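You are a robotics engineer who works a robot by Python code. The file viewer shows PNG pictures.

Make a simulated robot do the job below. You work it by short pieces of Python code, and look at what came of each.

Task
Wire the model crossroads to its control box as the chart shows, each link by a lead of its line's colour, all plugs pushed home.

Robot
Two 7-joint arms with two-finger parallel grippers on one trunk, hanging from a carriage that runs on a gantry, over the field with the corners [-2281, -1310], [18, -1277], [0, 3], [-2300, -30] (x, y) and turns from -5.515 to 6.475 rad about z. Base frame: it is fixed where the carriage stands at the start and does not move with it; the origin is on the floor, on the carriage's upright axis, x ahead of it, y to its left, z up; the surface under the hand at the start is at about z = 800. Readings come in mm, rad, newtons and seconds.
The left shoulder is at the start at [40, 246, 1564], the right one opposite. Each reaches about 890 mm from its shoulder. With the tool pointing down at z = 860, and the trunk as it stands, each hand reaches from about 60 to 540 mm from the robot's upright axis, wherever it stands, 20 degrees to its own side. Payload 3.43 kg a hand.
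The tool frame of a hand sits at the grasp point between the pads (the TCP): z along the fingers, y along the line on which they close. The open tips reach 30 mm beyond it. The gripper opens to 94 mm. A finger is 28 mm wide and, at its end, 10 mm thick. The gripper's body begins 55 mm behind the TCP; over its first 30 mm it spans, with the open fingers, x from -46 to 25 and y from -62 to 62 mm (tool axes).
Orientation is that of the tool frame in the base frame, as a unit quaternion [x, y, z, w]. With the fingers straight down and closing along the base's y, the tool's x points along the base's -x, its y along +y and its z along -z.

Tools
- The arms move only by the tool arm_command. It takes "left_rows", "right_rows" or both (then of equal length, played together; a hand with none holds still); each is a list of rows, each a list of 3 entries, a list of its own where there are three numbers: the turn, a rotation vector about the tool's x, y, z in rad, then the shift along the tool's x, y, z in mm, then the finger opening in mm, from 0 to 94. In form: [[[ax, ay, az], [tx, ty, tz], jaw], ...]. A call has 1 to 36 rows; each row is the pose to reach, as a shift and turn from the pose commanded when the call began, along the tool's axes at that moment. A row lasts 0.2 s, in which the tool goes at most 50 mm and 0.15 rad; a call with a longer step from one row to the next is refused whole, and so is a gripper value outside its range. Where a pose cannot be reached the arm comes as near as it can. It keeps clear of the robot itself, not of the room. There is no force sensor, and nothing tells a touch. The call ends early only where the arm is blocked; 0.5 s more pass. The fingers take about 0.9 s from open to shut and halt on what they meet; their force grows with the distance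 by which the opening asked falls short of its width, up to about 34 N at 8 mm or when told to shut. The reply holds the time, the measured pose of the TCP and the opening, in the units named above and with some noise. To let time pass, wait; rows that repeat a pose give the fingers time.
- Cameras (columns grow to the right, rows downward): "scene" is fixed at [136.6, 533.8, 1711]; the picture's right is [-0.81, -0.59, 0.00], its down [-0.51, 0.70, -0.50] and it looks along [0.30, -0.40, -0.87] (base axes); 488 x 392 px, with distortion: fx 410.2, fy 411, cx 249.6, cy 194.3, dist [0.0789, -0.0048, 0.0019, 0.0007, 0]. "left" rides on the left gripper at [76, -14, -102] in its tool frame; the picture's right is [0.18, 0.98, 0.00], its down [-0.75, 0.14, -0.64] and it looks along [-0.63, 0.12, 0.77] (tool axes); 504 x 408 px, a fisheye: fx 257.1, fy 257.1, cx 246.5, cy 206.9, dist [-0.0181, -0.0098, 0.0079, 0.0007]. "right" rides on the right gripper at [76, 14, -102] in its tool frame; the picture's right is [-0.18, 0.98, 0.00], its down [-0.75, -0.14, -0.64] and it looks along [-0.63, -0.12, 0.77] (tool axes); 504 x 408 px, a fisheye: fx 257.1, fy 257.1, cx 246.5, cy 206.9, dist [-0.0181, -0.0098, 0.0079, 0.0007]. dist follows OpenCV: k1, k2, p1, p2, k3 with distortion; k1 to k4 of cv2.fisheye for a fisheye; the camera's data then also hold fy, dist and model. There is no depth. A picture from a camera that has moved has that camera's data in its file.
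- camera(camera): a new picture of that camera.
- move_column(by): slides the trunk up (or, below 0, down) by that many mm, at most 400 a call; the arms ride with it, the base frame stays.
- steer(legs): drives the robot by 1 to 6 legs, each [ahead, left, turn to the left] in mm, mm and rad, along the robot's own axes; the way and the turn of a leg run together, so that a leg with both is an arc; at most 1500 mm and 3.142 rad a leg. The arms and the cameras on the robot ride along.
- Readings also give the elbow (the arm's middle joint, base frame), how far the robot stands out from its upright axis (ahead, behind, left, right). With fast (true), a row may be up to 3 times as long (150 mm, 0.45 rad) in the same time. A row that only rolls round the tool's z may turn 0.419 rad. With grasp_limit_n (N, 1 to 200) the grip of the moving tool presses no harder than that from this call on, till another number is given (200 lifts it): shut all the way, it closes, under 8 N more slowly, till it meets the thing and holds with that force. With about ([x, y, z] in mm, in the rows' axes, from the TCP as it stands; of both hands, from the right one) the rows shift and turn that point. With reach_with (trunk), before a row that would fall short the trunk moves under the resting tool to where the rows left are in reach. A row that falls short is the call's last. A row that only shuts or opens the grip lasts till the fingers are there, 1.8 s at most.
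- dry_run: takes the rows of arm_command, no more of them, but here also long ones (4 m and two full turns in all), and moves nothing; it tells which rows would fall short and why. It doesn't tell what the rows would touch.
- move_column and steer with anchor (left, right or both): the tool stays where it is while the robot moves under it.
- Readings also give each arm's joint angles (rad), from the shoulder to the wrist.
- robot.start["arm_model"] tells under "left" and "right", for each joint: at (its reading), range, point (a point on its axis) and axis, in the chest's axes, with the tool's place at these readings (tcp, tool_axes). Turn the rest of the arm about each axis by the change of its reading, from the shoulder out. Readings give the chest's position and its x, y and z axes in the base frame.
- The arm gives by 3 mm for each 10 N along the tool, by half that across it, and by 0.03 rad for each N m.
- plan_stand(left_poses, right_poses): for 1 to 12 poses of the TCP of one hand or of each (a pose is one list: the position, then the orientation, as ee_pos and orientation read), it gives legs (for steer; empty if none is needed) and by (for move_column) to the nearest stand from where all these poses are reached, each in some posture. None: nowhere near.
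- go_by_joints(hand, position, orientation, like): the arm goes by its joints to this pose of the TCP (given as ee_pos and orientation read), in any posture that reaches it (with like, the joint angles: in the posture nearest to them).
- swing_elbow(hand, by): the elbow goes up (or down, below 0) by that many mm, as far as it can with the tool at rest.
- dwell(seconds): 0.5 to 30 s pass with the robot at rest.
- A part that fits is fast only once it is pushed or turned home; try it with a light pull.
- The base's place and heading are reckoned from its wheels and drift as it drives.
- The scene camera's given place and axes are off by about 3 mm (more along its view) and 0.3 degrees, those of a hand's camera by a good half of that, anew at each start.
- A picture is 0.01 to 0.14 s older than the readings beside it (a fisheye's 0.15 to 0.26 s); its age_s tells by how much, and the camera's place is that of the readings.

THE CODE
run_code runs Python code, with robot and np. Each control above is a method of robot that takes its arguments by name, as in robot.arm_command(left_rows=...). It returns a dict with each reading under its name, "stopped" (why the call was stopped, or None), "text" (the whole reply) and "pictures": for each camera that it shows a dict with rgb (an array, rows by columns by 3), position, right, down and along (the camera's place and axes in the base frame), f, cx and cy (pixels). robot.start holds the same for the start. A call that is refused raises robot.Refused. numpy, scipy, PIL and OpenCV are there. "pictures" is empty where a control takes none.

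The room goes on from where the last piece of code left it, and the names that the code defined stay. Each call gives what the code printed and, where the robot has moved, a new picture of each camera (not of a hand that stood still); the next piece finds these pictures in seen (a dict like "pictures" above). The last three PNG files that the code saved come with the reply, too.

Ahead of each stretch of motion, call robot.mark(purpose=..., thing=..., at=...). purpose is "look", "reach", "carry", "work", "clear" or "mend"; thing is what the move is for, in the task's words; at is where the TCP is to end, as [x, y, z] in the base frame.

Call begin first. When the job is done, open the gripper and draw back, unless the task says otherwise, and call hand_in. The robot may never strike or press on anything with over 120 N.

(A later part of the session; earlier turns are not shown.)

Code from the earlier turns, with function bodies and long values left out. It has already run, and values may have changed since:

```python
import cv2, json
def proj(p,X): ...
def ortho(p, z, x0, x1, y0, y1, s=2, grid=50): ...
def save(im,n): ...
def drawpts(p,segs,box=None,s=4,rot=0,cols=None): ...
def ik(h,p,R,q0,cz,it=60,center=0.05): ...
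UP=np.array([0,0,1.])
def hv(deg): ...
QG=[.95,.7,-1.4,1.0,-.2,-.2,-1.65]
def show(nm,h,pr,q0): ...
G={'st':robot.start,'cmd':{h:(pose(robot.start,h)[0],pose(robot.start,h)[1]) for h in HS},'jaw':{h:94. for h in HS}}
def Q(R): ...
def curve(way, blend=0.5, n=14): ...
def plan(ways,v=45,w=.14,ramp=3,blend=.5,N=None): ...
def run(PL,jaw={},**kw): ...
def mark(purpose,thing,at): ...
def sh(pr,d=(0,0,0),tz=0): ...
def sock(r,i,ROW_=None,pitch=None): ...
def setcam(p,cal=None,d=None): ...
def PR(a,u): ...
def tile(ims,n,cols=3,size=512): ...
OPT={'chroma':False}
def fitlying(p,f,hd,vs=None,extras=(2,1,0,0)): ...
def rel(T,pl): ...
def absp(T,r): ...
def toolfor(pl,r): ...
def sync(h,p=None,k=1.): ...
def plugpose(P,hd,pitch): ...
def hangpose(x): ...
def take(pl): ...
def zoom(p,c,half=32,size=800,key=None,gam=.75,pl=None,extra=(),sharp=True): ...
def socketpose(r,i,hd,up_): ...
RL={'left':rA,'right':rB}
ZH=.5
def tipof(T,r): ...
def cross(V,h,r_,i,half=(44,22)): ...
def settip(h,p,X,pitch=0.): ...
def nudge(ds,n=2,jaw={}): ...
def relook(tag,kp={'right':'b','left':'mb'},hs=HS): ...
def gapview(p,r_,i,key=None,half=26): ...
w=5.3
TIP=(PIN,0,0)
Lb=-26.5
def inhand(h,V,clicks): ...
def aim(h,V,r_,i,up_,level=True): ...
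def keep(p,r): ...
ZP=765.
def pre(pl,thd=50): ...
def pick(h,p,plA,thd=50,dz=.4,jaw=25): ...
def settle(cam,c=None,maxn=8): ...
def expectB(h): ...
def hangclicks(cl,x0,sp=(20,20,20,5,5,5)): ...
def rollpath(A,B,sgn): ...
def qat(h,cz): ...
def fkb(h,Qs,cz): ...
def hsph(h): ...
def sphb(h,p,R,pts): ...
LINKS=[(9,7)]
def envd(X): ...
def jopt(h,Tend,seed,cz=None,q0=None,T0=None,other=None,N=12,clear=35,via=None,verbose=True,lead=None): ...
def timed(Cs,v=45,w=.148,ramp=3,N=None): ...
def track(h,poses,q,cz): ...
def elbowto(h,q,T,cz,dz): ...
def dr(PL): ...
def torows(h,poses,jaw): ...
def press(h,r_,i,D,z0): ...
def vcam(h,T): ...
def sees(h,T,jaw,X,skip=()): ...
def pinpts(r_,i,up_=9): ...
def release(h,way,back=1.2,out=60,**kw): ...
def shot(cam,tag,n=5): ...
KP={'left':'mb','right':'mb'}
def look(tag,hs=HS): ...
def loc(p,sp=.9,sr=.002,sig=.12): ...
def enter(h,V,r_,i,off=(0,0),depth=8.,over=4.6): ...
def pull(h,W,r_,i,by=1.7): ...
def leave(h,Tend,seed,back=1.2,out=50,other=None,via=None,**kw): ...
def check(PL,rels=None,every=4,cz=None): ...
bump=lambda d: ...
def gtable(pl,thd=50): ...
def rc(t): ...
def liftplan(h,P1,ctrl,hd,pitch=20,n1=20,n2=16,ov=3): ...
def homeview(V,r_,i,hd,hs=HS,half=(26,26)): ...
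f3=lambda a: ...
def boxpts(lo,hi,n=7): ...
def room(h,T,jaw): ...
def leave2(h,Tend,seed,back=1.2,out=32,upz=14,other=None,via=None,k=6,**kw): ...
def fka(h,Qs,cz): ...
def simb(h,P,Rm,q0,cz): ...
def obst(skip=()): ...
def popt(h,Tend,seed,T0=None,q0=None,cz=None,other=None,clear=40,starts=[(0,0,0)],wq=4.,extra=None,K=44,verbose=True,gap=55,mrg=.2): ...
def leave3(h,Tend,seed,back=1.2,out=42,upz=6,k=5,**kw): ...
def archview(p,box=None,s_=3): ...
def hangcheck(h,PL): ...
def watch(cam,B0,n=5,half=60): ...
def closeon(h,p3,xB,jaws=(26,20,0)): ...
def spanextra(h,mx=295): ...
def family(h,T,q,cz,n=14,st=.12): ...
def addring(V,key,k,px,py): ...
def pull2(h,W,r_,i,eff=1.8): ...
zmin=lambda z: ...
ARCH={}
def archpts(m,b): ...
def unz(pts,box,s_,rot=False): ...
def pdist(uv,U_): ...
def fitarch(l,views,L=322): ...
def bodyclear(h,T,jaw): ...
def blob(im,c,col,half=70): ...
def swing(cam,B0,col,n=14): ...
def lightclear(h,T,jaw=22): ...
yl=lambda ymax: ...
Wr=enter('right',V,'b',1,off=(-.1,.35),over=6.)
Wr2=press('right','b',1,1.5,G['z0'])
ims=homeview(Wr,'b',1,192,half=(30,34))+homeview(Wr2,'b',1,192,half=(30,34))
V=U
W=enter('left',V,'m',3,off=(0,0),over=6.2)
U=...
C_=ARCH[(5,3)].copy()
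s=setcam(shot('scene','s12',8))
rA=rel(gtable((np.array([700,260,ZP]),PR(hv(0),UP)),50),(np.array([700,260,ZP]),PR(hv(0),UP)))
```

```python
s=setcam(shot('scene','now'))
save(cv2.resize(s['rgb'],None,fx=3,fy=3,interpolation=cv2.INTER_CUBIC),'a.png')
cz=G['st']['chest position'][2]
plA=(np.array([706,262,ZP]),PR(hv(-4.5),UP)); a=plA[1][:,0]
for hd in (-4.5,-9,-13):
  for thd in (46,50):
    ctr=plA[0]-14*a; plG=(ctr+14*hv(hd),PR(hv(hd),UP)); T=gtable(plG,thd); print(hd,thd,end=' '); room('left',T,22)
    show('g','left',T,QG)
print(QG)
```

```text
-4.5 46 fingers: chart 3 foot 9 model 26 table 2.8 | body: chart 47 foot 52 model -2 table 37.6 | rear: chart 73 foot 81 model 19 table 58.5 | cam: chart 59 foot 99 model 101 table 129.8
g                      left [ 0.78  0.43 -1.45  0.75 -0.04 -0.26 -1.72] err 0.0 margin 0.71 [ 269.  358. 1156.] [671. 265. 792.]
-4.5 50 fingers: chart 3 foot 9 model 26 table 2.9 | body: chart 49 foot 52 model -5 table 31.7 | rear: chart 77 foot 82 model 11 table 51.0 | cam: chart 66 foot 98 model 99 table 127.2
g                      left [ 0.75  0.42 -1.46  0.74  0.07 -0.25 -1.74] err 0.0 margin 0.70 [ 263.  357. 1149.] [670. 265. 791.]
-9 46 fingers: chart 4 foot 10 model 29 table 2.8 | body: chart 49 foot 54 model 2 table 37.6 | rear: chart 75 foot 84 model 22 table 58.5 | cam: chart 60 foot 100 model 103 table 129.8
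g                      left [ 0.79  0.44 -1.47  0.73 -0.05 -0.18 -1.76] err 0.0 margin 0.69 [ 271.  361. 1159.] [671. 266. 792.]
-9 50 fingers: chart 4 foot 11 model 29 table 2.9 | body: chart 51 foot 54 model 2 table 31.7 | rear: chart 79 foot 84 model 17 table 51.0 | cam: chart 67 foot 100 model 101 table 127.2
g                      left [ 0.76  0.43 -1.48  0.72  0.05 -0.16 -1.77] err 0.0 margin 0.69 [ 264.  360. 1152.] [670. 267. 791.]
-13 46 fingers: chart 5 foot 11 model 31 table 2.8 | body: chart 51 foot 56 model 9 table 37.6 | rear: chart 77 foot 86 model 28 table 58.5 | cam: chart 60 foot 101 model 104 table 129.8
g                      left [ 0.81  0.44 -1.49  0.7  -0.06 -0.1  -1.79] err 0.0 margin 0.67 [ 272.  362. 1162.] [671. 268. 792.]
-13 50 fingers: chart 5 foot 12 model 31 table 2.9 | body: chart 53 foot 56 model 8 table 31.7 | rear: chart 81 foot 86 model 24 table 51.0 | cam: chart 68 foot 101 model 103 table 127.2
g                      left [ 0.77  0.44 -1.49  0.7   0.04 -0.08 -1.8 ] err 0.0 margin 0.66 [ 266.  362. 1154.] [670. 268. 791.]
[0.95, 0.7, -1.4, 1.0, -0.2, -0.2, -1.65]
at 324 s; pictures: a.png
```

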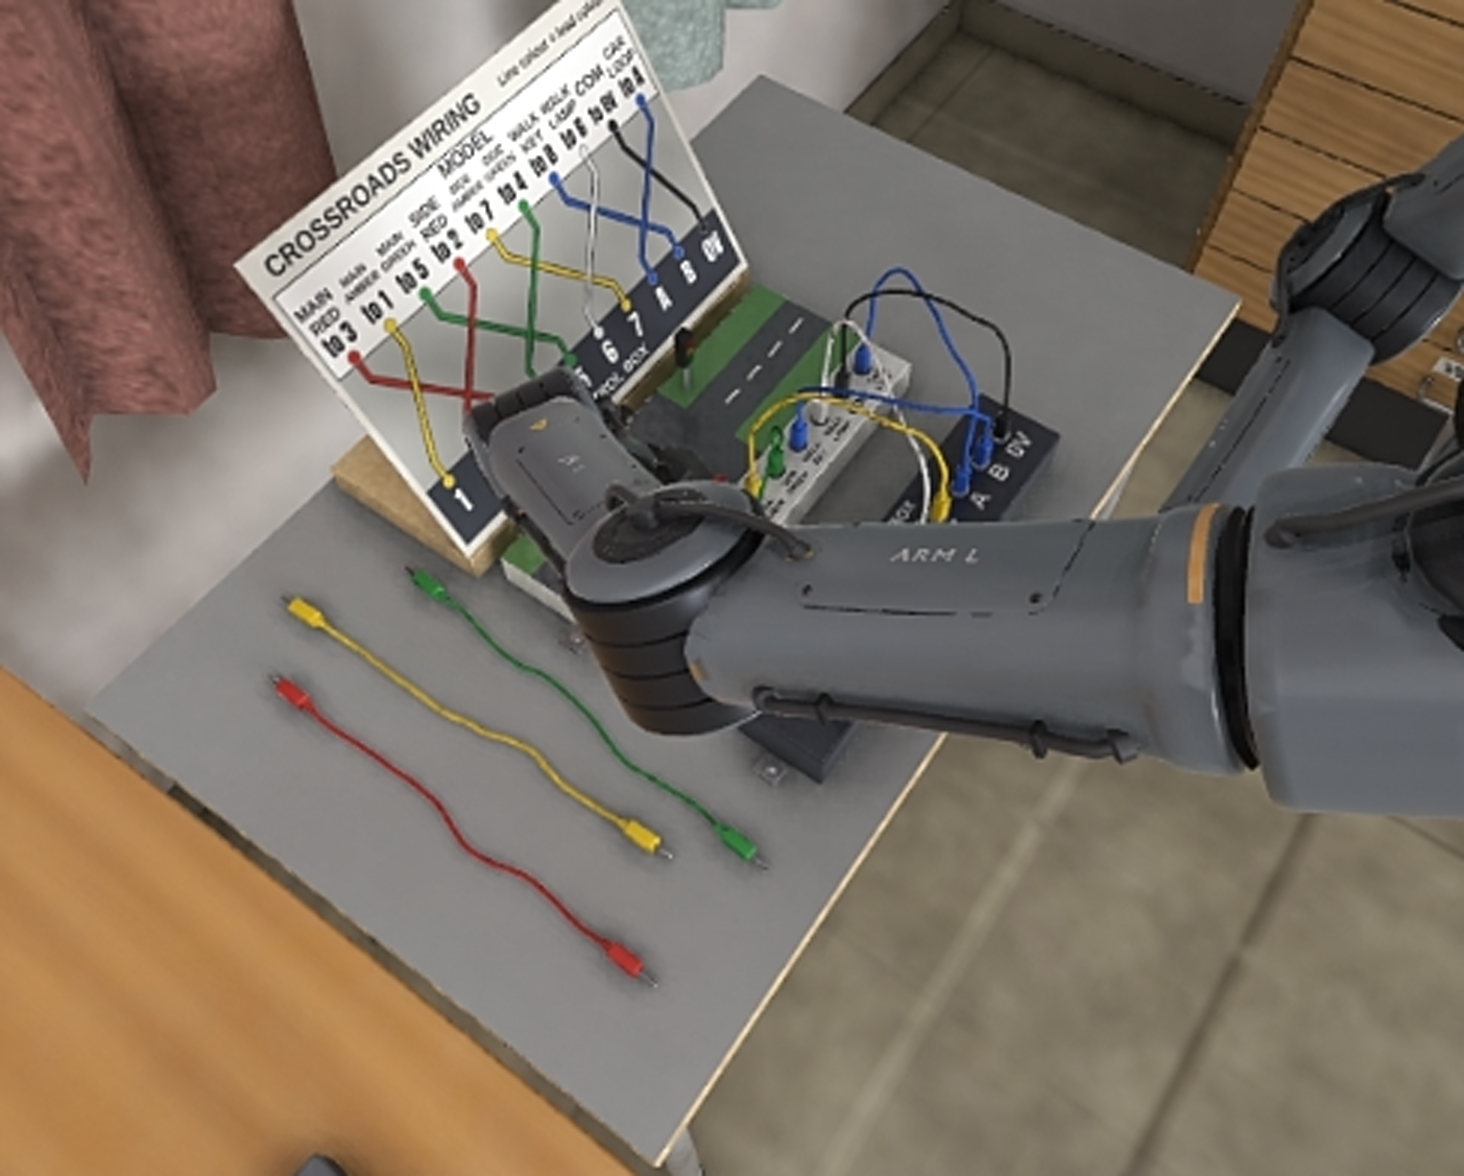

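```python
hdG=-13; thG=46
ctr=plA[0]-14*a; plG=(ctr+14*hv(hdG),PR(hv(hdG),UP))
Tp=sh(pre(plG,thG),(0,10,2)); room('left',Tp,24); seed=show('pre','left',Tp,QG)
c=G['cmd']['right']; cr0=sh(c,(0,0,-1.5)); cr1=sh(cr0,(0,0,6),-45)
Bh=np.array([490,200,985.]); Ts=sh(take(hangpose([*Bh,0,0,240])),tz=-65); qs=show('standoff','right',Ts,[.53,-.1,-.75,1.46,-.89,-1.,.74]); print(Ts[1][:,2])
Wr=sh(cr1,(0,-5,25),-30); show('wait','right',Wr,G['st']['right_joint angles']); print(bodyclear('right',Wr,30))
Cr=curve([cr0,cr1,Wr],.4)
c0,Cl=leave3('left',Tp,seed,other=Cr,starts=[(0,0,0),(0,60,80),(30,40,120)],clear=45,back=1.5,out=45)
PL=timed({'left':Cl,'right':Cr}); PL={'left':[c0,c0]+PL['left'],'right':[cr0,cr0]+PL['right']}
check(PL,every=3); print(dr(PL))
```

```text
fingers: chart 26 foot 36 model 48 table 51.2 | body: chart 98 foot 109 model 52 table 86.0 | rear: chart 125 foot 139 model 76 table 106.8 | cam: chart 108 foot 156 model 154 table 178.1
pre                    left [ 0.8   0.67 -1.44  1.1  -0.11 -0.26 -1.79] err 0.0 margin 1.06 [ 247.  433. 1186.] [647. 284. 840.]
standoff               right [ 0.96  0.18 -1.19  1.69 -1.05 -0.69  1.49] err 0.0 margin 0.42 [ 325. -278. 1198.] [ 461.  149. 1071.]
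[ 0.32  0.56 -0.77]
wait                   right [ 0.78  0.06 -1.95  1.83  0.32 -1.62  1.48] err 0.0 margin 0.39 [ 270. -239. 1131.] [283. 127. 937.]
{'fingers': 54, 'body': 134, 'rear': 164, 'cam': 185}
start (0, 0, 0) cost 7.3 rows 18 short 1 other 133 margin 0.53 mid [505. 284. 927.] q [ 0.99  0.66 -1.82  1.1  -0.02 -0.25 -1.53]
start (0, 60, 80) cost 7.3 rows 18 short 1 other 133 margin 0.53 mid [505. 285. 920.] q [ 0.99  0.66 -1.82  1.1  -0.02 -0.25 -1.52]
start (30, 40, 120) cost 7.3 rows 18 short 1 other 133 margin 0.53 mid [502. 281. 923.] q [ 0.99  0.66 -1.81  1.1  -0.02 -0.25 -1.53]
0  | [505.  93. 836.] [ 1.1  0.3 -1.7  0.8 -0.9  0.5  0.2] | [330. 141. 848.] [ 0.4 -0.  -1.7  1.4  0.9 -1.2  0.6]
3  | [511. 111. 862.] [ 1.1  0.4 -1.7  0.9 -0.9  0.5  0.2] | [328. 141. 851.] [ 0.4 -0.  -1.7  1.4  0.9 -1.2  0.6]
6  | [524. 180. 909.] [ 1.1  0.7 -1.6  1.2 -0.7  0.5  0. ] | [319. 139. 864.] [ 0.4 -0.  -1.8  1.5  1.  -1.2  0.6]
9  | [512. 237. 925.] [ 1.   1.  -1.6  1.5 -0.5  0.4 -0.2] | [311. 137. 877.] [ 0.4 -0.  -1.8  1.5  1.1 -1.3  0.5]
12  | [501. 275. 924.] [ 0.9  1.1 -1.6  1.6 -0.3  0.2 -0.6] | [303. 135. 890.] [ 0.5 -0.  -1.9  1.5  1.2 -1.4  0.5]
15  | [517. 303. 914.] [ 1.   1.1 -1.7  1.6 -0.1  0.1 -0.9] | [296. 133. 905.] [ 0.6 -0.1 -2.   1.6  1.3 -1.4  0.5]
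18  | [560. 312. 886.] [ 1.   1.  -1.8  1.5 -0.  -0.1 -1.3] | [290. 130. 919.] [ 0.7 -0.1 -2.1  1.6  1.5 -1.6  0.5]
21  | [628. 291. 849.] [ 1.   0.7 -1.8  1.2 -0.  -0.2 -1.5] | [285. 127. 933.] [ 0.8 -0.1 -2.2  1.7  1.5 -1.7  0.6]
23  | [647. 284. 840.] [ 1.   0.7 -1.8  1.1 -0.  -0.3 -1.5] | [283. 127. 937.] [ 0.9 -0.1 -2.2  1.7  1.5 -1.7  0.7]
left err 0 margin 0.56 clear [-18 -18 -14   4  20  30  42  51  56  61  65  72  81  91 102 105 106 104  92  80  61  42  34  33]
right err 1 margin 0.00 clear [-16 -16 -15 -13  -9  -5  -3   1   5   9  12  15  18  21  25  29  32  34  37  40  43  46  48  49]
rows 24 gap 103
every row is in reach
at 324 s; pictures: scene
```

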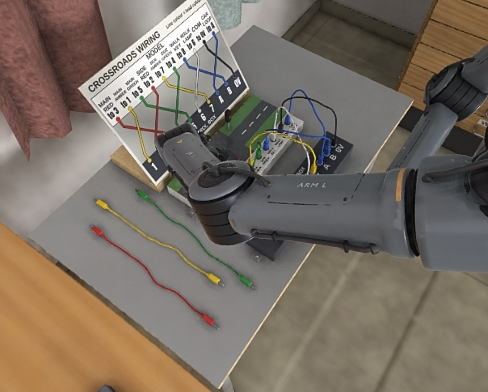

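```python
cr0,Cr=leave3('right',Ts,[.53,-.1,-.75,1.46,-.89,-1.,.74],other=Cl,starts=[(0,0,0),(-40,0,60),(-60,-40,60)],clear=45,back=1.5,out=45,wq=1.5,gap=70)
PL=timed({'left':Cl,'right':Cr}); PL={'left':[c0,c0]+PL['left'],'right':[cr0,cr0]+PL['right']}
check(PL,every=3); print(dr(PL))
print([bodyclear('left',T,22) for T in PL['left'][2:12:2]])
print([lightclear('left',T,22) for T in PL['left'][2:12:2]])
```

```text
start (0, 0, 0) cost 2.5 rows 10 short 1 other 72 margin 0.17 mid [358. 210. 990.] q [ 0.46 -0.16 -0.54  1.64 -1.29 -1.16  0.95]
start (-40, 0, 60) cost 2.4 rows 10 short 1 other 90 margin 0.17 mid [341. 196. 993.] q [ 0.46 -0.15 -0.55  1.64 -1.29 -1.15  0.96]
start (-60, -40, 60) cost 2.4 rows 10 short 1 other 75 margin 0.17 mid [350. 209. 987.] q [ 0.46 -0.16 -0.54  1.64 -1.29 -1.16  0.95]
0  | [505.  93. 836.] [ 1.1  0.3 -1.7  0.8 -0.9  0.5  0.2] | [330. 141. 848.] [ 0.4 -0.  -1.7  1.4  0.9 -1.2  0.6]
3  | [511. 111. 862.] [ 1.1  0.4 -1.7  0.9 -0.9  0.5  0.2] | [320. 139. 863.] [ 0.4 -0.  -1.8  1.4  1.  -1.2  0.6]
6  | [524. 180. 909.] [ 1.1  0.7 -1.6  1.2 -0.7  0.5  0. ] | [288. 153. 904.] [ 0.5  0.  -1.9  1.6  1.1 -1.3  0.5]
9  | [512. 237. 925.] [ 1.   1.  -1.6  1.5 -0.5  0.4 -0.2] | [281. 177. 934.] [ 0.4  0.1 -1.7  1.8  0.8 -1.1  0.6]
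12  | [501. 275. 924.] [ 0.9  1.1 -1.6  1.6 -0.3  0.2 -0.6] | [314. 193. 970.] [ 0.4  0.2 -1.5  1.8  0.4 -1.   0.6]
15  | [517. 303. 914.] [ 1.   1.1 -1.7  1.6 -0.1  0.1 -0.9] | [ 358.  194. 1005.] [ 0.3  0.1 -1.2  1.8 -0.2 -1.   0.7]
18  | [560. 312. 886.] [ 1.   1.  -1.8  1.5 -0.  -0.1 -1.3] | [ 406.  177. 1033.] [ 0.3  0.  -0.8  1.8 -0.7 -1.   0.8]
21  | [628. 291. 849.] [ 1.   0.7 -1.8  1.2 -0.  -0.2 -1.5] | [ 451.  156. 1063.] [ 0.4 -0.1 -0.6  1.7 -1.2 -1.1  0.9]
23  | [647. 284. 840.] [ 1.   0.7 -1.8  1.1 -0.  -0.3 -1.5] | [ 461.  149. 1071.] [ 0.5 -0.1 -0.6  1.6 -1.3 -1.1  1. ]
left err 0 margin 0.56 clear [-18 -18 -14   4  20  30  42  51  56  61  65  72  81  91 102 105 106 104  92  80  61  42  34  33]
right err 0 margin 0.17 clear [-16 -16 -13  -3  12  25  35  45  51  54  54  51  49  47  49  52  56  61  68  76  87  98 106 107]
rows 24 gap 93
every row is in reach
[{'fingers': 9, 'body': 0, 'rear': 15, 'cam': 71}, {'fingers': 17, 'body': 26, 'rear': 55, 'cam': 90}, {'fingers': 41, 'body': 52, 'rear': 83, 'cam': 128}, {'fingers': 56, 'body': 71, 'rear': 101, 'cam': 158}, {'fingers': 71, 'body': 91, 'rear': 118, 'cam': 181}]
[[28, 51, 108], [71, 96, 159], [130, 156, 222], [180, 208, 274], [216, 244, 310]]
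at 324 s; pictures: scene
```

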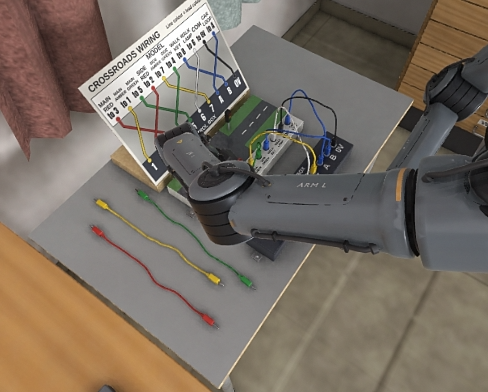

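```python
n=len(PL['left'])
mark('reach','green lead for MAIN GREEN to 5',Tp[0])
run(PL,{'left':[21]*6+[22]*(n-6),'right':[21]*6+list(np.linspace(24,44,n-6))})
p=setcam(shot('left','pre')); OPT['col']='green'
x,plA=fitlying(p,(706,262),-4.5,extras=(2.5,1.5,.7,0,0)); print(x)
save(zoom(p,proj(p,plA[0]-8*plA[1][:,0])[0],45,800,key='p',pl=plA),'a.png')
```

```text
t=329.0 stopped=None cz=1381
 left p=[646.2 283.7 839.9] dp=[-0.4   0.11  0.06] dr=[-0.2   0.22  0.31] w=21.9 q=[ 1.01  0.66 -1.84  1.1  -0.02 -0.25 -1.5 ] el=[ 276.  433. 1220.]
 right p=[ 457.3  147.8 1070.7] dp=[-3.38 -1.42 -0.11] dr=[0.3  0.04 0.24] w=44.3 q=[ 0.45 -0.15 -0.54  1.66 -1.32 -1.16  0.97] el=[ 208. -176. 1093.]
 fit [702.11 264.97  -3.69] sd [0.09 0.08 0.29] res ['6.0'] last 0.1
[702.11 264.97  -3.69]
at 329 s; pictures: scene, right, left, a.png
```

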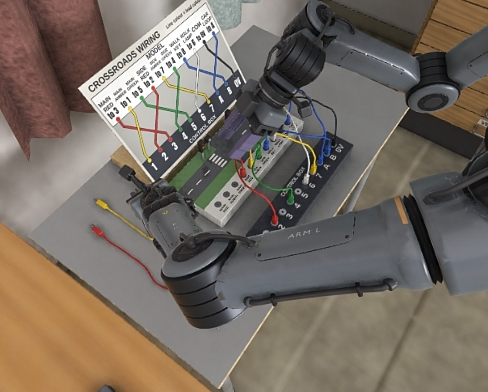

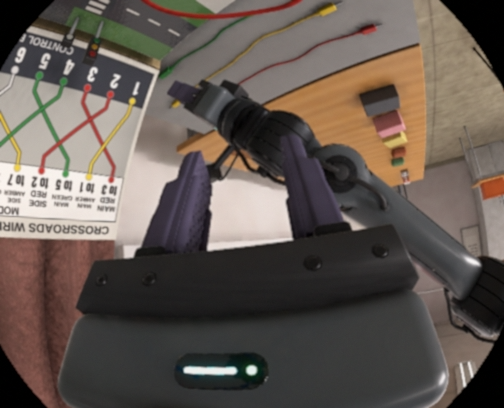

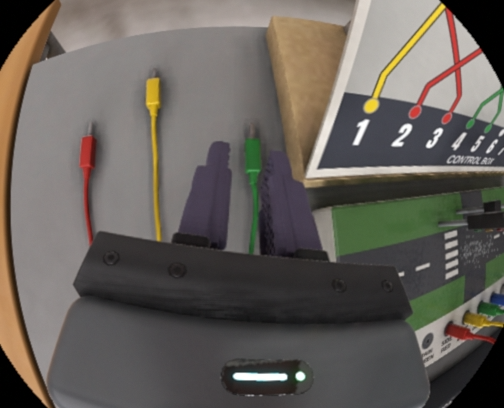

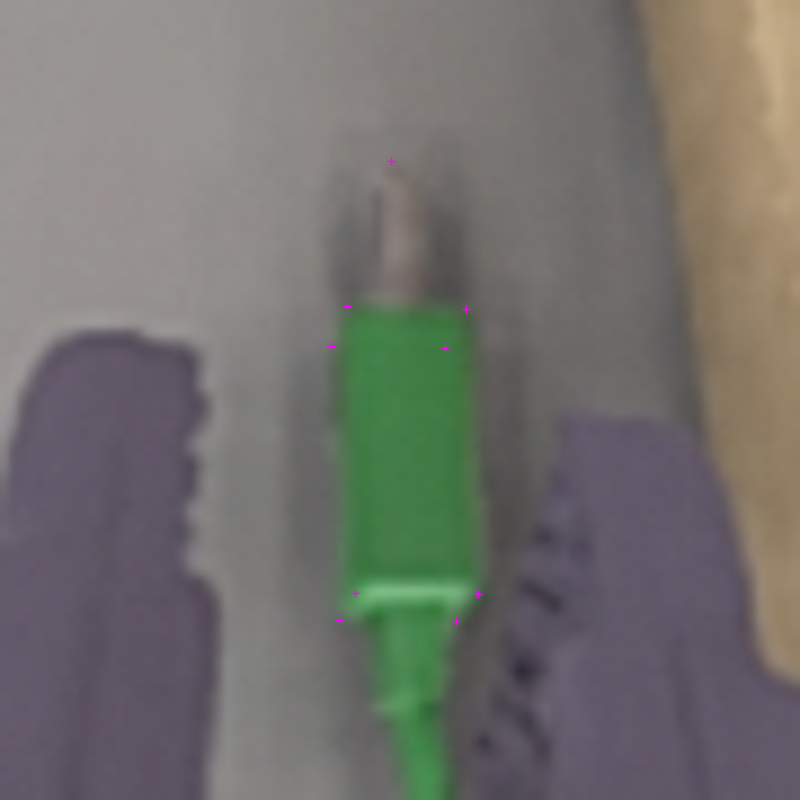

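```python
segs=[[np.array([668,228,797.]),np.array([836,228,797.])],[np.array([668,228,759.]),np.array([836,228,759.])],[np.array([671,232,797.]),np.array([816,232,1052.])],[np.array([463,213,799.]),np.array([643,213,799.]),np.array([643,0,799.])]]
save(drawpts(p,segs,(200,0,400,260),4),'a.png')
a=plA[1][:,0]
for hd in (-10,-12,-14):
    ctr=plA[0]-14*a; plG=(ctr+13.4*hv(hd),PR(hv(hd),UP)); T=gtable(plG,46); print(hd,end=' '); room('left',T,21)
s=setcam(shot('scene','now')); pr_=setcam(shot('right','now'))
bs=(190,110,350,240); save(archview(s,bs,7),'b.png')
```

```text
-10 fingers: chart 7 foot 14 model 32 table 2.8 | body: chart 54 foot 58 model 7 table 37.6 | rear: chart 80 foot 88 model 26 table 58.5 | cam: chart 65 foot 102 model 104 table 129.8
-12 fingers: chart 8 foot 14 model 33 table 2.8 | body: chart 54 foot 59 model 10 table 37.6 | rear: chart 81 foot 89 model 29 table 58.5 | cam: chart 65 foot 103 model 105 table 129.8
-14 fingers: chart 8 foot 15 model 34 table 2.8 | body: chart 55 foot 60 model 13 table 37.6 | rear: chart 82 foot 90 model 32 table 58.5 | cam: chart 65 foot 103 model 106 table 129.8
at 329 s; pictures: a.png, b.png
```

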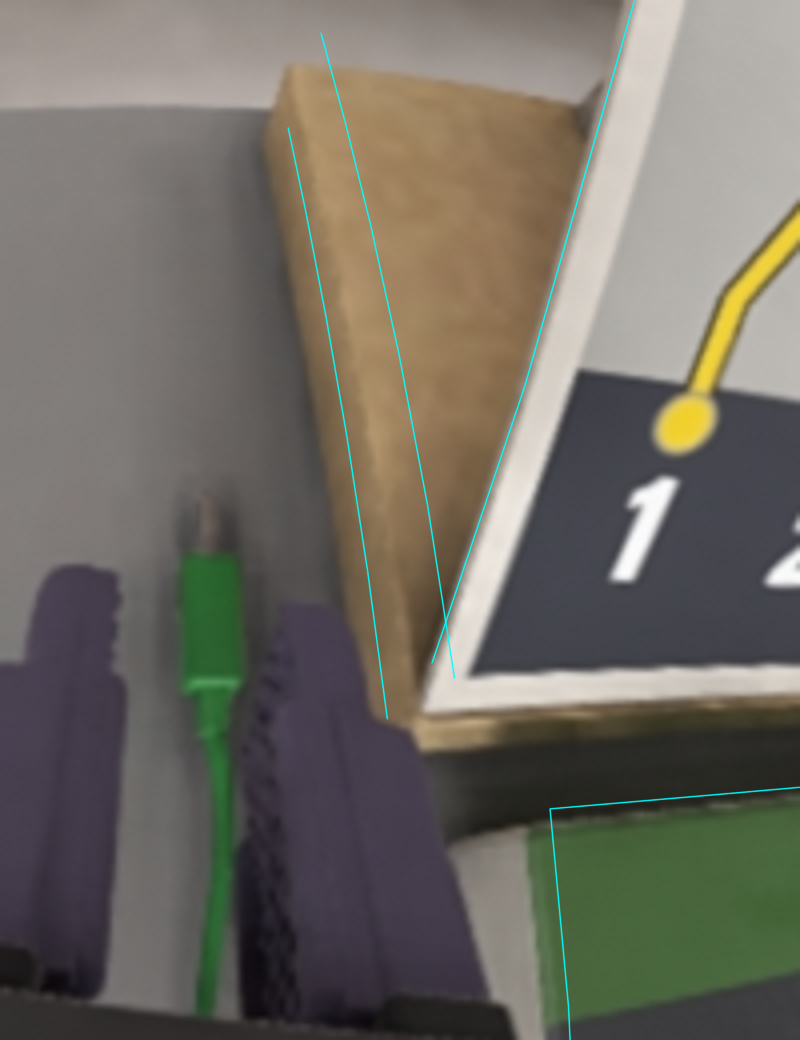

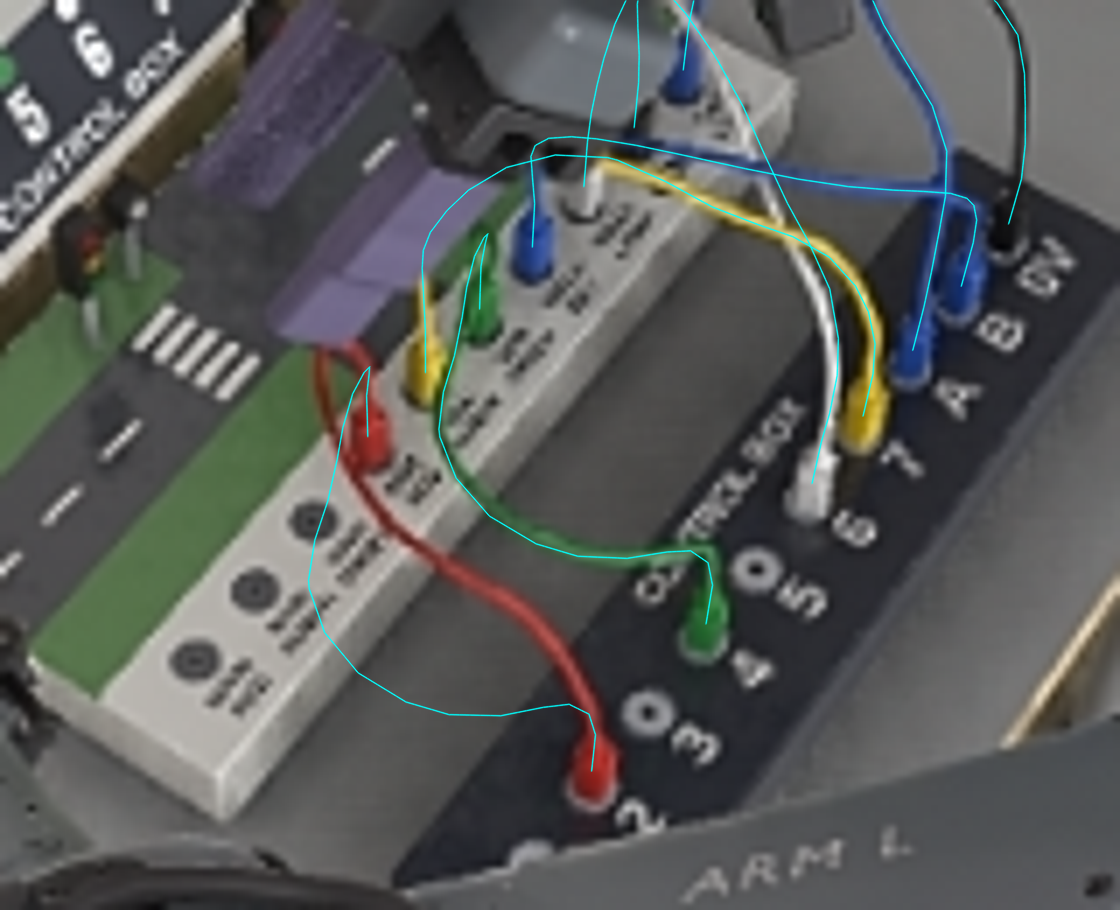

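```python
plG=(ctr+13.4*hv(-13),PR(hv(-13),UP))
mark('reach','green lead for MAIN GREEN to 5',gtable(plG,46)[0])
q=pick('left',p,plG,thd=46,dz=.2,jaw=22)
pl=absp(q['T'],RL['left']); save(zoom(q,proj(q,pl[0]-4*pl[1][:,0])[0],50,800,key='g',pl=pl),'a.png')
```

```text
t=331.3 stopped=None cz=1381
 left p=[668.7 268.3 793.2] dp=[ 2.06 -2.53  1.47] dr=[-0.05 -0.21  0.14] w=11.0 q=[ 0.92  0.45 -1.83  0.74  0.03 -0.12 -1.5 ] el=[ 288.  365. 1179.]
 right p=[ 457.1  147.8 1070.4] dp=[-3.58 -1.42 -0.41] dr=[0.3  0.04 0.24] w=44.3 q=[ 0.45 -0.15 -0.54  1.66 -1.31 -1.16  0.96] el=[ 208. -177. 1090.]
[668.13 268.59 793.32] [ 4.34  0.   43.6 ]
at 331 s; pictures: scene, left, a.png
```

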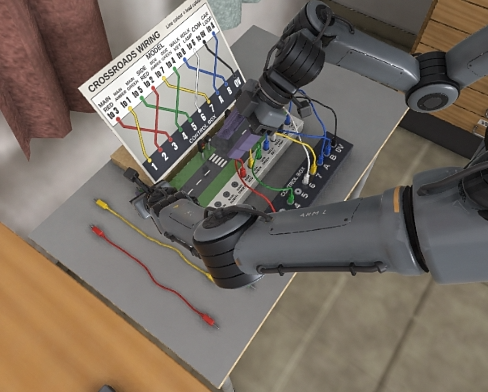

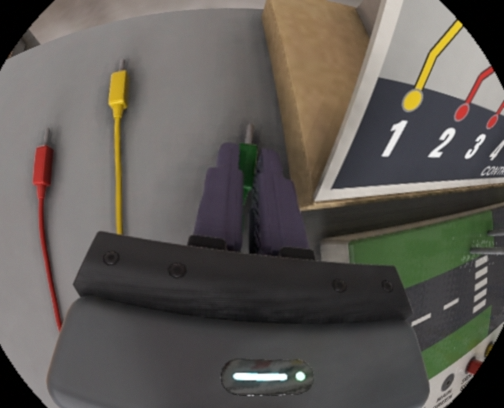

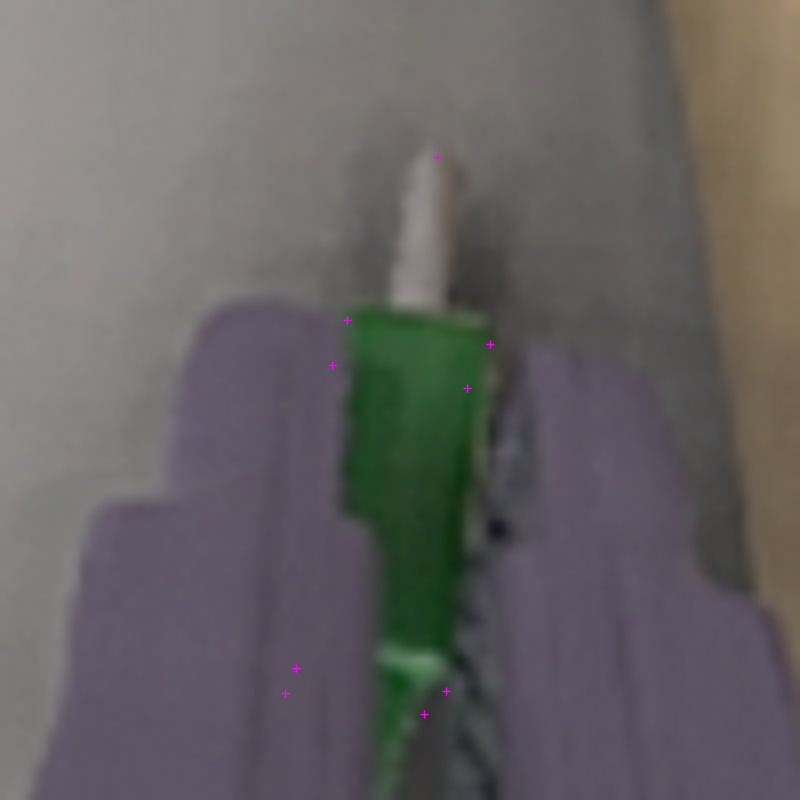

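```python
RL['left']=(RL['left'][0]+RL['left'][1][:,0]*1.8,RL['left'][1])
bl=(120,0,340,60); save(drawpts(pr_,[],bl,6),'a.png')
bp=(420,260,504,380); save(drawpts(p,[],bp,7),'b.png')
```

```text
at 331 s; pictures: a.png, b.png
```

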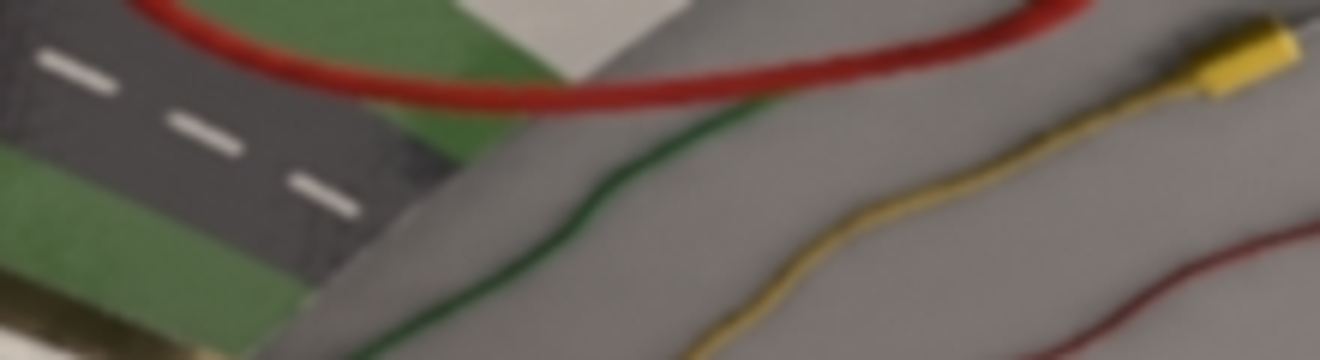

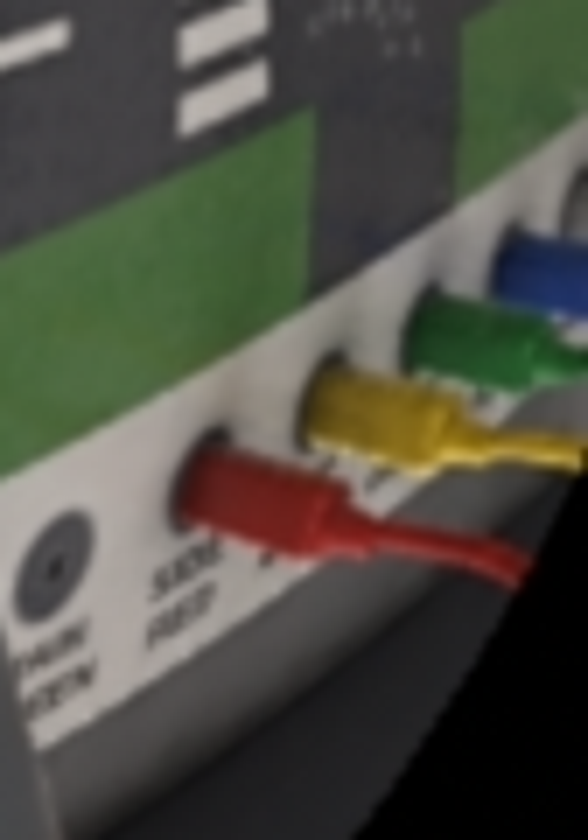

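```python
ptsS=[(368,375),(350,348),(325,345),(320,380),(335,435),(365,490),(410,540),(465,578),(520,612),(565,660),(590,710),(594,740)]
ptsR=[(150,2),(220,48),(320,80),(430,96),(550,99),(680,90),(800,76),(920,55),(1000,35),(1060,4)]
fitarch((3,1),[(s,unz(ptsS,bs,7)),(pr_,unz(ptsR,bl,6))])
save(archview(s,bs,6),'a.png')
PL=liftplan('left',(520,310,1150),[(600,270,1330),(564,158,1336)],-30,n1=19,n2=17)
hangcheck('left',PL); check(PL,every=3); print(dr(PL))
```

```text
cost 22.2 len 313
[[500, 74, 835], [495, 80, 862], [493, 90, 889], [492, 105, 912], [478, 126, 925], [458, 144, 932], [432, 158, 938], [407, 164, 939], [388, 156, 922], [375, 146, 899], [362, 143, 875], [351, 144, 849]]
max step 44.54253329841073
[([436, 317, 770], 154, 9), ([437, 316, 792], 154, 32), ([447, 313, 849], 153, 88), ([467, 303, 924], 148, 154), ([486, 284, 964], 139, 179), ([496, 255, 968], 119, 174), ([496, 226, 968], 95, 169), ([492, 207, 968], 79, 169), ([490, 201, 968], 74, 169)]
0  | [667. 271. 793.] [ 0.9  0.5 -1.8  0.7  0.  -0.1 -1.5]
3  | [662. 272. 817.] [ 1.   0.6 -1.8  0.9  0.  -0.2 -1.5]
6  | [623. 281. 889.] [ 1.   0.8 -1.8  1.4  0.1 -0.4 -1.5]
9  | [553. 296. 996.] [ 1.1  1.1 -1.9  1.9  0.2 -0.6 -1.7]
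12  | [ 495.  309. 1095.] [ 1.1  1.4 -1.8  2.2  0.4 -0.8 -1.8]
15  | [ 477.  313. 1151.] [ 1.2  1.5 -1.8  2.4  0.3 -0.8 -1.8]
18  | [ 482.  311. 1196.] [ 1.3  1.6 -1.7  2.4 -0.1 -0.8 -1.5]
21  | [ 508.  296. 1305.] [ 1.6  1.5 -1.4  2.4 -0.8 -0.6 -1.1]
24  | [ 532.  257. 1349.] [ 1.7  1.3 -1.3  2.3 -0.8 -0.4 -1.1]
27  | [ 533.  207. 1349.] [ 1.7  1.3 -1.4  2.3 -0.8 -0.4 -1.1]
30  | [ 527.  182. 1349.] [ 1.7  1.2 -1.4  2.3 -0.8 -0.4 -1.1]
32  | [ 526.  180. 1349.] [ 1.7  1.2 -1.4  2.3 -0.8 -0.4 -1.1]
left err 0 margin 0.07 clear [ -1   2  10  17  22  28  47  79 107 115 133 155 178 198 214 225 233 245 265 296 332 355 365 369 368 366 367 369 371 372 373 374 374]
rows 33 gap 61
every row is in reach
at 331 s; pictures: scene, a.png
```

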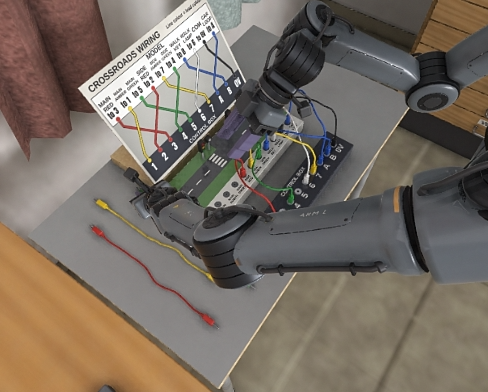

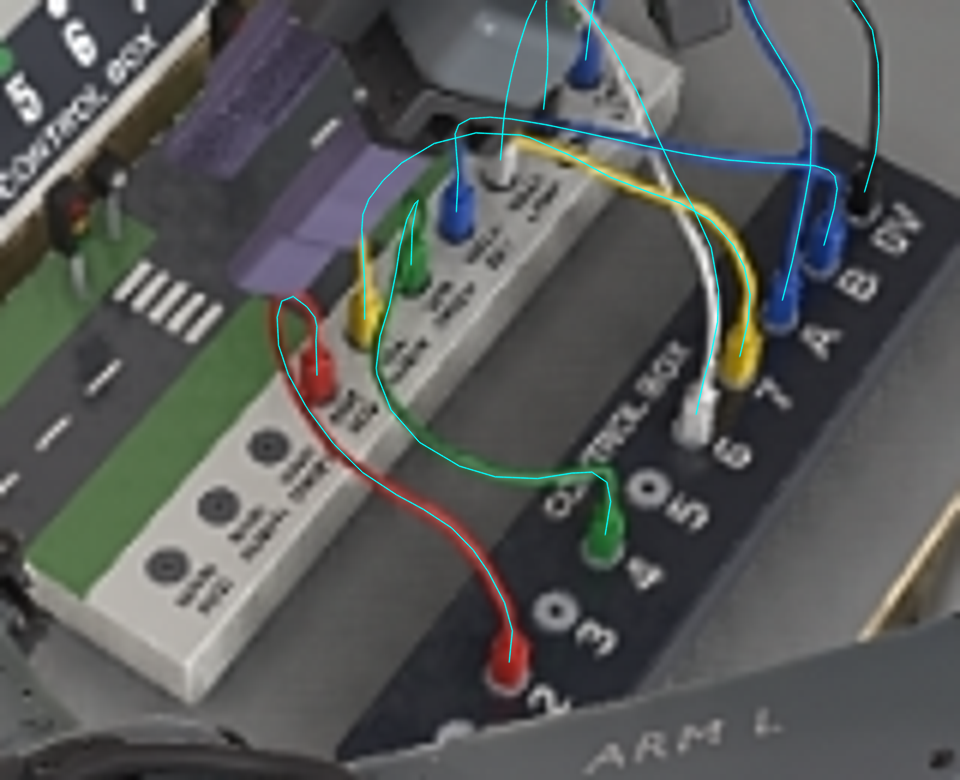

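```python
PL=liftplan('left',(548,312,1150),[(610,270,1330),(564,158,1336)],-30,n1=19,n2=17)
hangcheck('left',PL); check(PL,every=4); print(dr(PL))
for T in PL['left'][:8]: room('left',T,11)
```

```text
max step 42.7199989504097
[([464, 319, 770], 162, 9), ([465, 318, 792], 162, 32), ([472, 315, 849], 161, 88), ([487, 305, 924], 156, 155), ([500, 284, 964], 146, 180), ([504, 255, 968], 123, 174), ([499, 226, 968], 97, 169), ([493, 207, 968], 80, 169), ([490, 201, 968], 74, 169)]
0  | [667. 271. 793.] [ 0.9  0.5 -1.8  0.7  0.  -0.1 -1.5]
4  | [655. 274. 836.] [ 1.   0.6 -1.8  1.   0.  -0.3 -1.5]
8  | [590. 292. 959.] [ 1.1  1.  -1.8  1.7  0.1 -0.6 -1.6]
12  | [ 521.  311. 1095.] [ 1.2  1.3 -1.8  2.2  0.3 -0.7 -1.8]
16  | [ 505.  315. 1160.] [ 1.3  1.5 -1.7  2.3  0.1 -0.8 -1.7]
20  | [ 520.  305. 1269.] [ 1.5  1.5 -1.5  2.4 -0.6 -0.7 -1.2]
24  | [ 542.  257. 1349.] [ 1.7  1.3 -1.4  2.3 -0.8 -0.4 -1.1]
28  | [ 532.  195. 1349.] [ 1.7  1.2 -1.4  2.3 -0.8 -0.4 -1.1]
32  | [ 526.  180. 1349.] [ 1.7  1.2 -1.4  2.3 -0.8 -0.4 -1.1]
left err 0 margin 0.14 clear [ -1   2  10  17  21  28  44  72 106 123 139 160 181 200 216 227 235 247 267 298 323 341 354 360 361 362 364 367 370 372 373 374 374]
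rows 33 gap 63
every row is in reach
fingers: chart 13 foot 20 model 39 table 3.9 | body: chart 55 foot 60 model 12 table 38.7 | rear: chart 82 foot 90 model 31 table 59.5 | cam: chart 65 foot 104 model 106 table 130.8
fingers: chart 13 foot 20 model 39 table 7.4 | body: chart 57 foot 62 model 13 table 42.2 | rear: chart 84 foot 92 model 33 table 63.1 | cam: chart 67 foot 107 model 109 table 134.4
fingers: chart 15 foot 21 model 39 table 15.2 | body: chart 62 foot 68 model 16 table 49.9 | rear: chart 88 foot 98 model 39 table 70.7 | cam: chart 72 foot 115 model 116 table 142.1
fingers: chart 16 foot 23 model 39 table 28.3 | body: chart 71 foot 80 model 26 table 62.3 | rear: chart 98 foot 110 model 50 table 82.9 | cam: chart 81 foot 127 model 128 table 154.9
fingers: chart 19 foot 29 model 47 table 47.1 | body: chart 87 foot 97 model 42 table 79.8 | rear: chart 114 foot 127 model 66 table 100.1 | cam: chart 98 foot 147 model 146 table 173.2
fingers: chart 33 foot 48 model 56 table 71.8 | body: chart 110 foot 121 model 65 table 102.3 | rear: chart 137 foot 151 model 87 table 122.1 | cam: chart 122 foot 173 model 169 table 197.0
fingers: chart 59 foot 77 model 79 table 101.7 | body: chart 138 foot 151 model 92 table 129.3 | rear: chart 166 foot 181 model 113 table 148.4 | cam: chart 153 foot 206 model 197 table 225.6
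fingers: chart 92 foot 114 model 110 table 135.7 | body: chart 172 foot 184 model 122 table 159.8 | rear: chart 201 foot 214 model 142 table 178.0 | cam: chart 190 foot 244 model 229 table 257.8
at 331 s; pictures: scene
```

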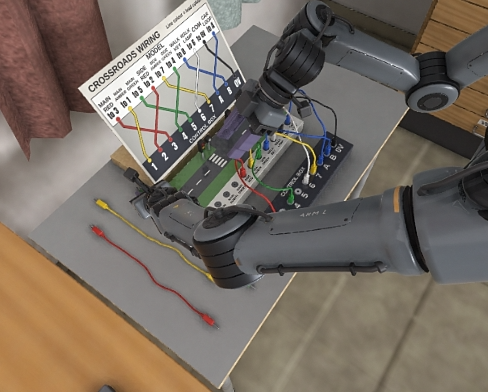

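```python
mark('carry','green lead for MAIN GREEN to 5',PL['left'][-1][0])
run(PL)
B0,hd0=expectB('left'); print(B0,hd0)
U_=swing('right',B0,'green',n=14)
```

```text
t=338.1 stopped=None cz=1382
 left p=[ 526.6  178.6 1349.3] dp=[ 0.19 -0.99  0.31] dr=[-0.01 -0.19 -0.14] w=11.0 q=[ 1.72  1.21 -1.41  2.29 -0.76 -0.38 -1.11] el=[ 185.  552. 1407.]
 right p=[ 457.1  147.7 1070.4] dp=[-3.58 -1.52 -0.41] dr=[0.3  0.04 0.24] w=44.3 q=[ 0.45 -0.15 -0.54  1.66 -1.31 -1.15  0.96] el=[ 208. -177. 1090.]
[490.39 200.5  985.  ] -29.999999999999993
[[250.2, 141.7], [249.4, 140.2], [249.0, 139.1], [247.7, 136.3], [246.7, 133.8], [245.9, 132.1], [245.6, 131.9], [244.9, 129.7], [244.7, 129.3], [244.4, 129.1], [244.5, 129.1], [244.4, 128.7], [244.5, 129.1], [244.4, 128.7]]
at 342 s; pictures: scene, left
```

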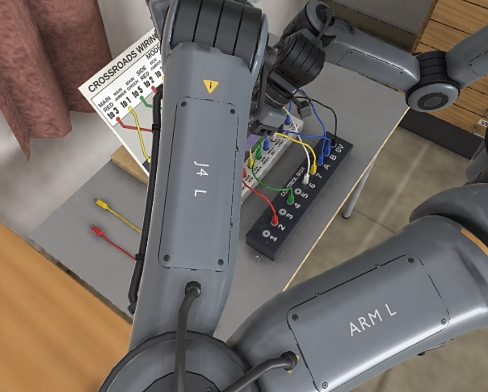

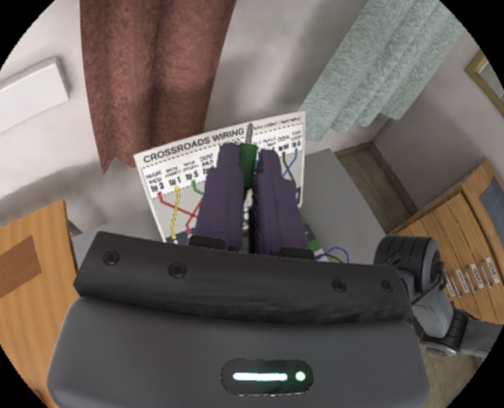

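```python
U_=swing('right',B0,'green',n=5)
V=relook('hang',KP,('right',)); p=V['right']
c=blob(p['rgb'],proj(p,B0)[0],'green'); print(c,proj(p,B0))
save(zoom(p,c,45,800,key='h'),'a.png'); save(p['rgb'],'b.png')
pl_=setcam(shot('left','held')); pl=absp(pl_['T'],RL['left']); save(zoom(pl_,proj(pl_,pl[0]-4*pl[1][:,0])[0],50,800,key='g',pl=pl),'c.png')
```

```text
[[244.4, 128.8], [244.2, 128.0], [244.4, 128.7], [244.5, 129.1], [244.4, 129.2]]
  loc right no rings
[244.17 128.01] [[239.51 111.8 ]]
at 342 s; pictures: a.png, b.png, c.png
```

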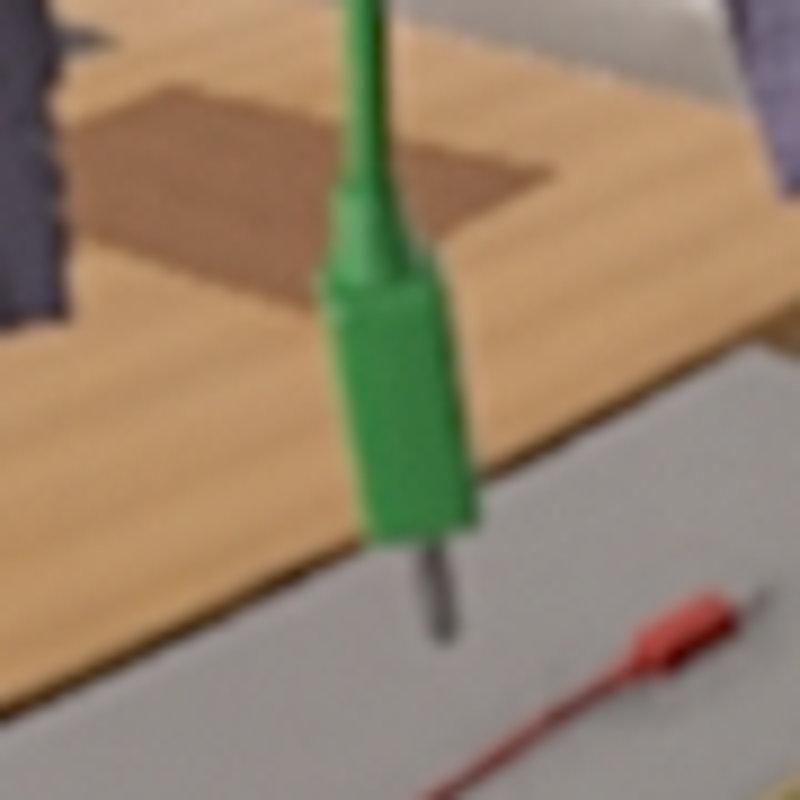

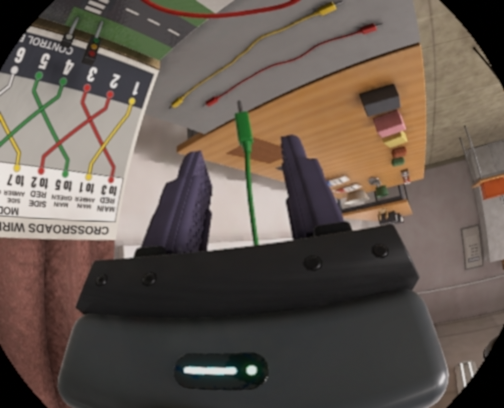

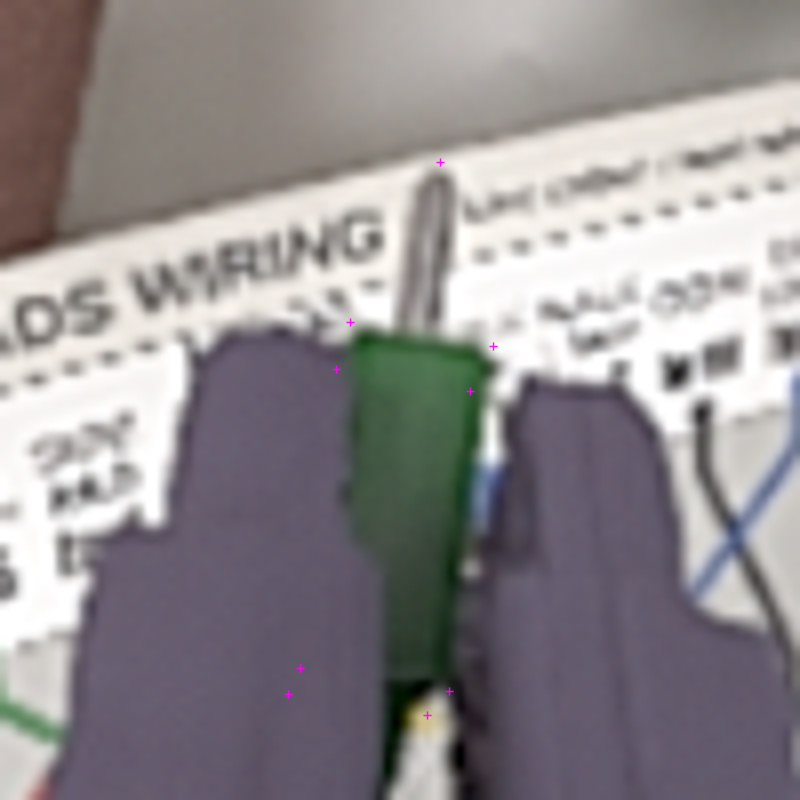

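```python
RL['left']=(RL['left'][0]-RL['left'][1][:,0]*1.1,RL['left'][1])
xB=hangclicks([('h',445,643,TIP),('h',369,545,(0,-w,w)),('h',478,526,(0,w,w)),('h',329,306,(Lb,-w,w)),('h',439,286,(Lb,w,w))],[*B0,0,0,240],sp=(10,10,4,3,3,8))
print(xB); save(zoom(p,c,45,800,key='h',pl=hangpose(xB)),'a.png')
```

```text
clicks [495.   208.84 983.25   0.43  -2.32 236.2 ] sd [2.13 3.01 2.26 1.42 1.11 2.9 ] 
  res [ 0.2 -0.2 -0.1  0.1 -0.1  0.1  0.4  0.  -0.2 -0. ]
[495.   208.84 983.25   0.43  -2.32 236.2 ]
at 342 s; pictures: a.png
```

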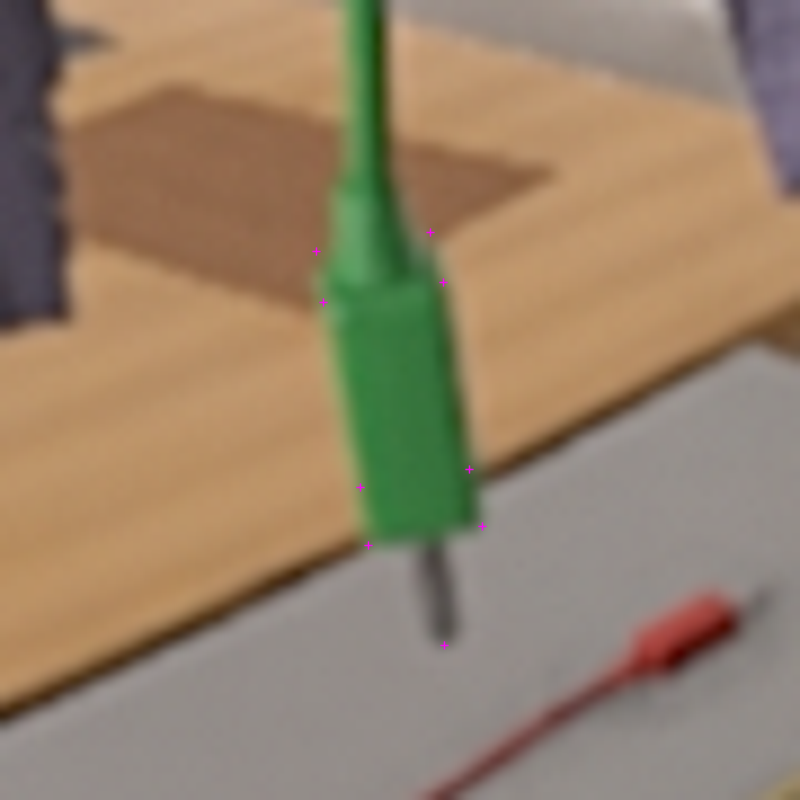

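```python
sync('right',p,.8); xB[3:5]*=.6; xB[5]=238
T=take(hangpose(xB)); print(T[0],bodyclear('right',T,36))
PL=plan({'right':[T]},v=22,w=.06,ramp=2.5); check(PL,every=8); print(dr(PL))
mark('reach','free plug of the green lead',T[0])
run(PL,{'right':[36]*len(PL['right'])})
V=relook('hang3',KP,('right',)); p3=V['right']; pl=hangpose(xB)
save(zoom(p3,proj(p3,pl[0]+UP*3)[0],50,800,key='h3',pl=pl),'a.png')
```

```text
[ 485.2   194.39 1018.98] {'fingers': 83, 'body': 103, 'rear': 120, 'cam': 93}
0  | [ 459.  150. 1068.] [ 0.5 -0.1 -0.6  1.6 -1.3 -1.1  0.9]
5  | [ 485.  194. 1019.] [ 0.5 -0.1 -0.8  1.5 -0.8 -1.   0.7]
right err 0 margin 0.20 clear [79 74 70 71 74 75]
rows 6 gap 122
every row is in reach
t=343.5 stopped=None cz=1382
 left p=[ 526.6  178.7 1349.4] dp=[ 0.19 -0.89  0.41] dr=[-0.01 -0.19 -0.14] w=11.0 q=[ 1.72  1.21 -1.41  2.29 -0.76 -0.38 -1.11] el=[ 185.  552. 1407.]
 right p=[ 486.3  193.2 1018.9] dp=[ 1.1  -1.19 -0.08] dr=[-0.42  0.2   0.03] w=36.3 q=[ 0.53 -0.1  -0.79  1.45 -0.79 -1.01  0.7 ] el=[ 231. -190. 1105.]
  loc right no rings
at 344 s; pictures: scene, right, a.png
```

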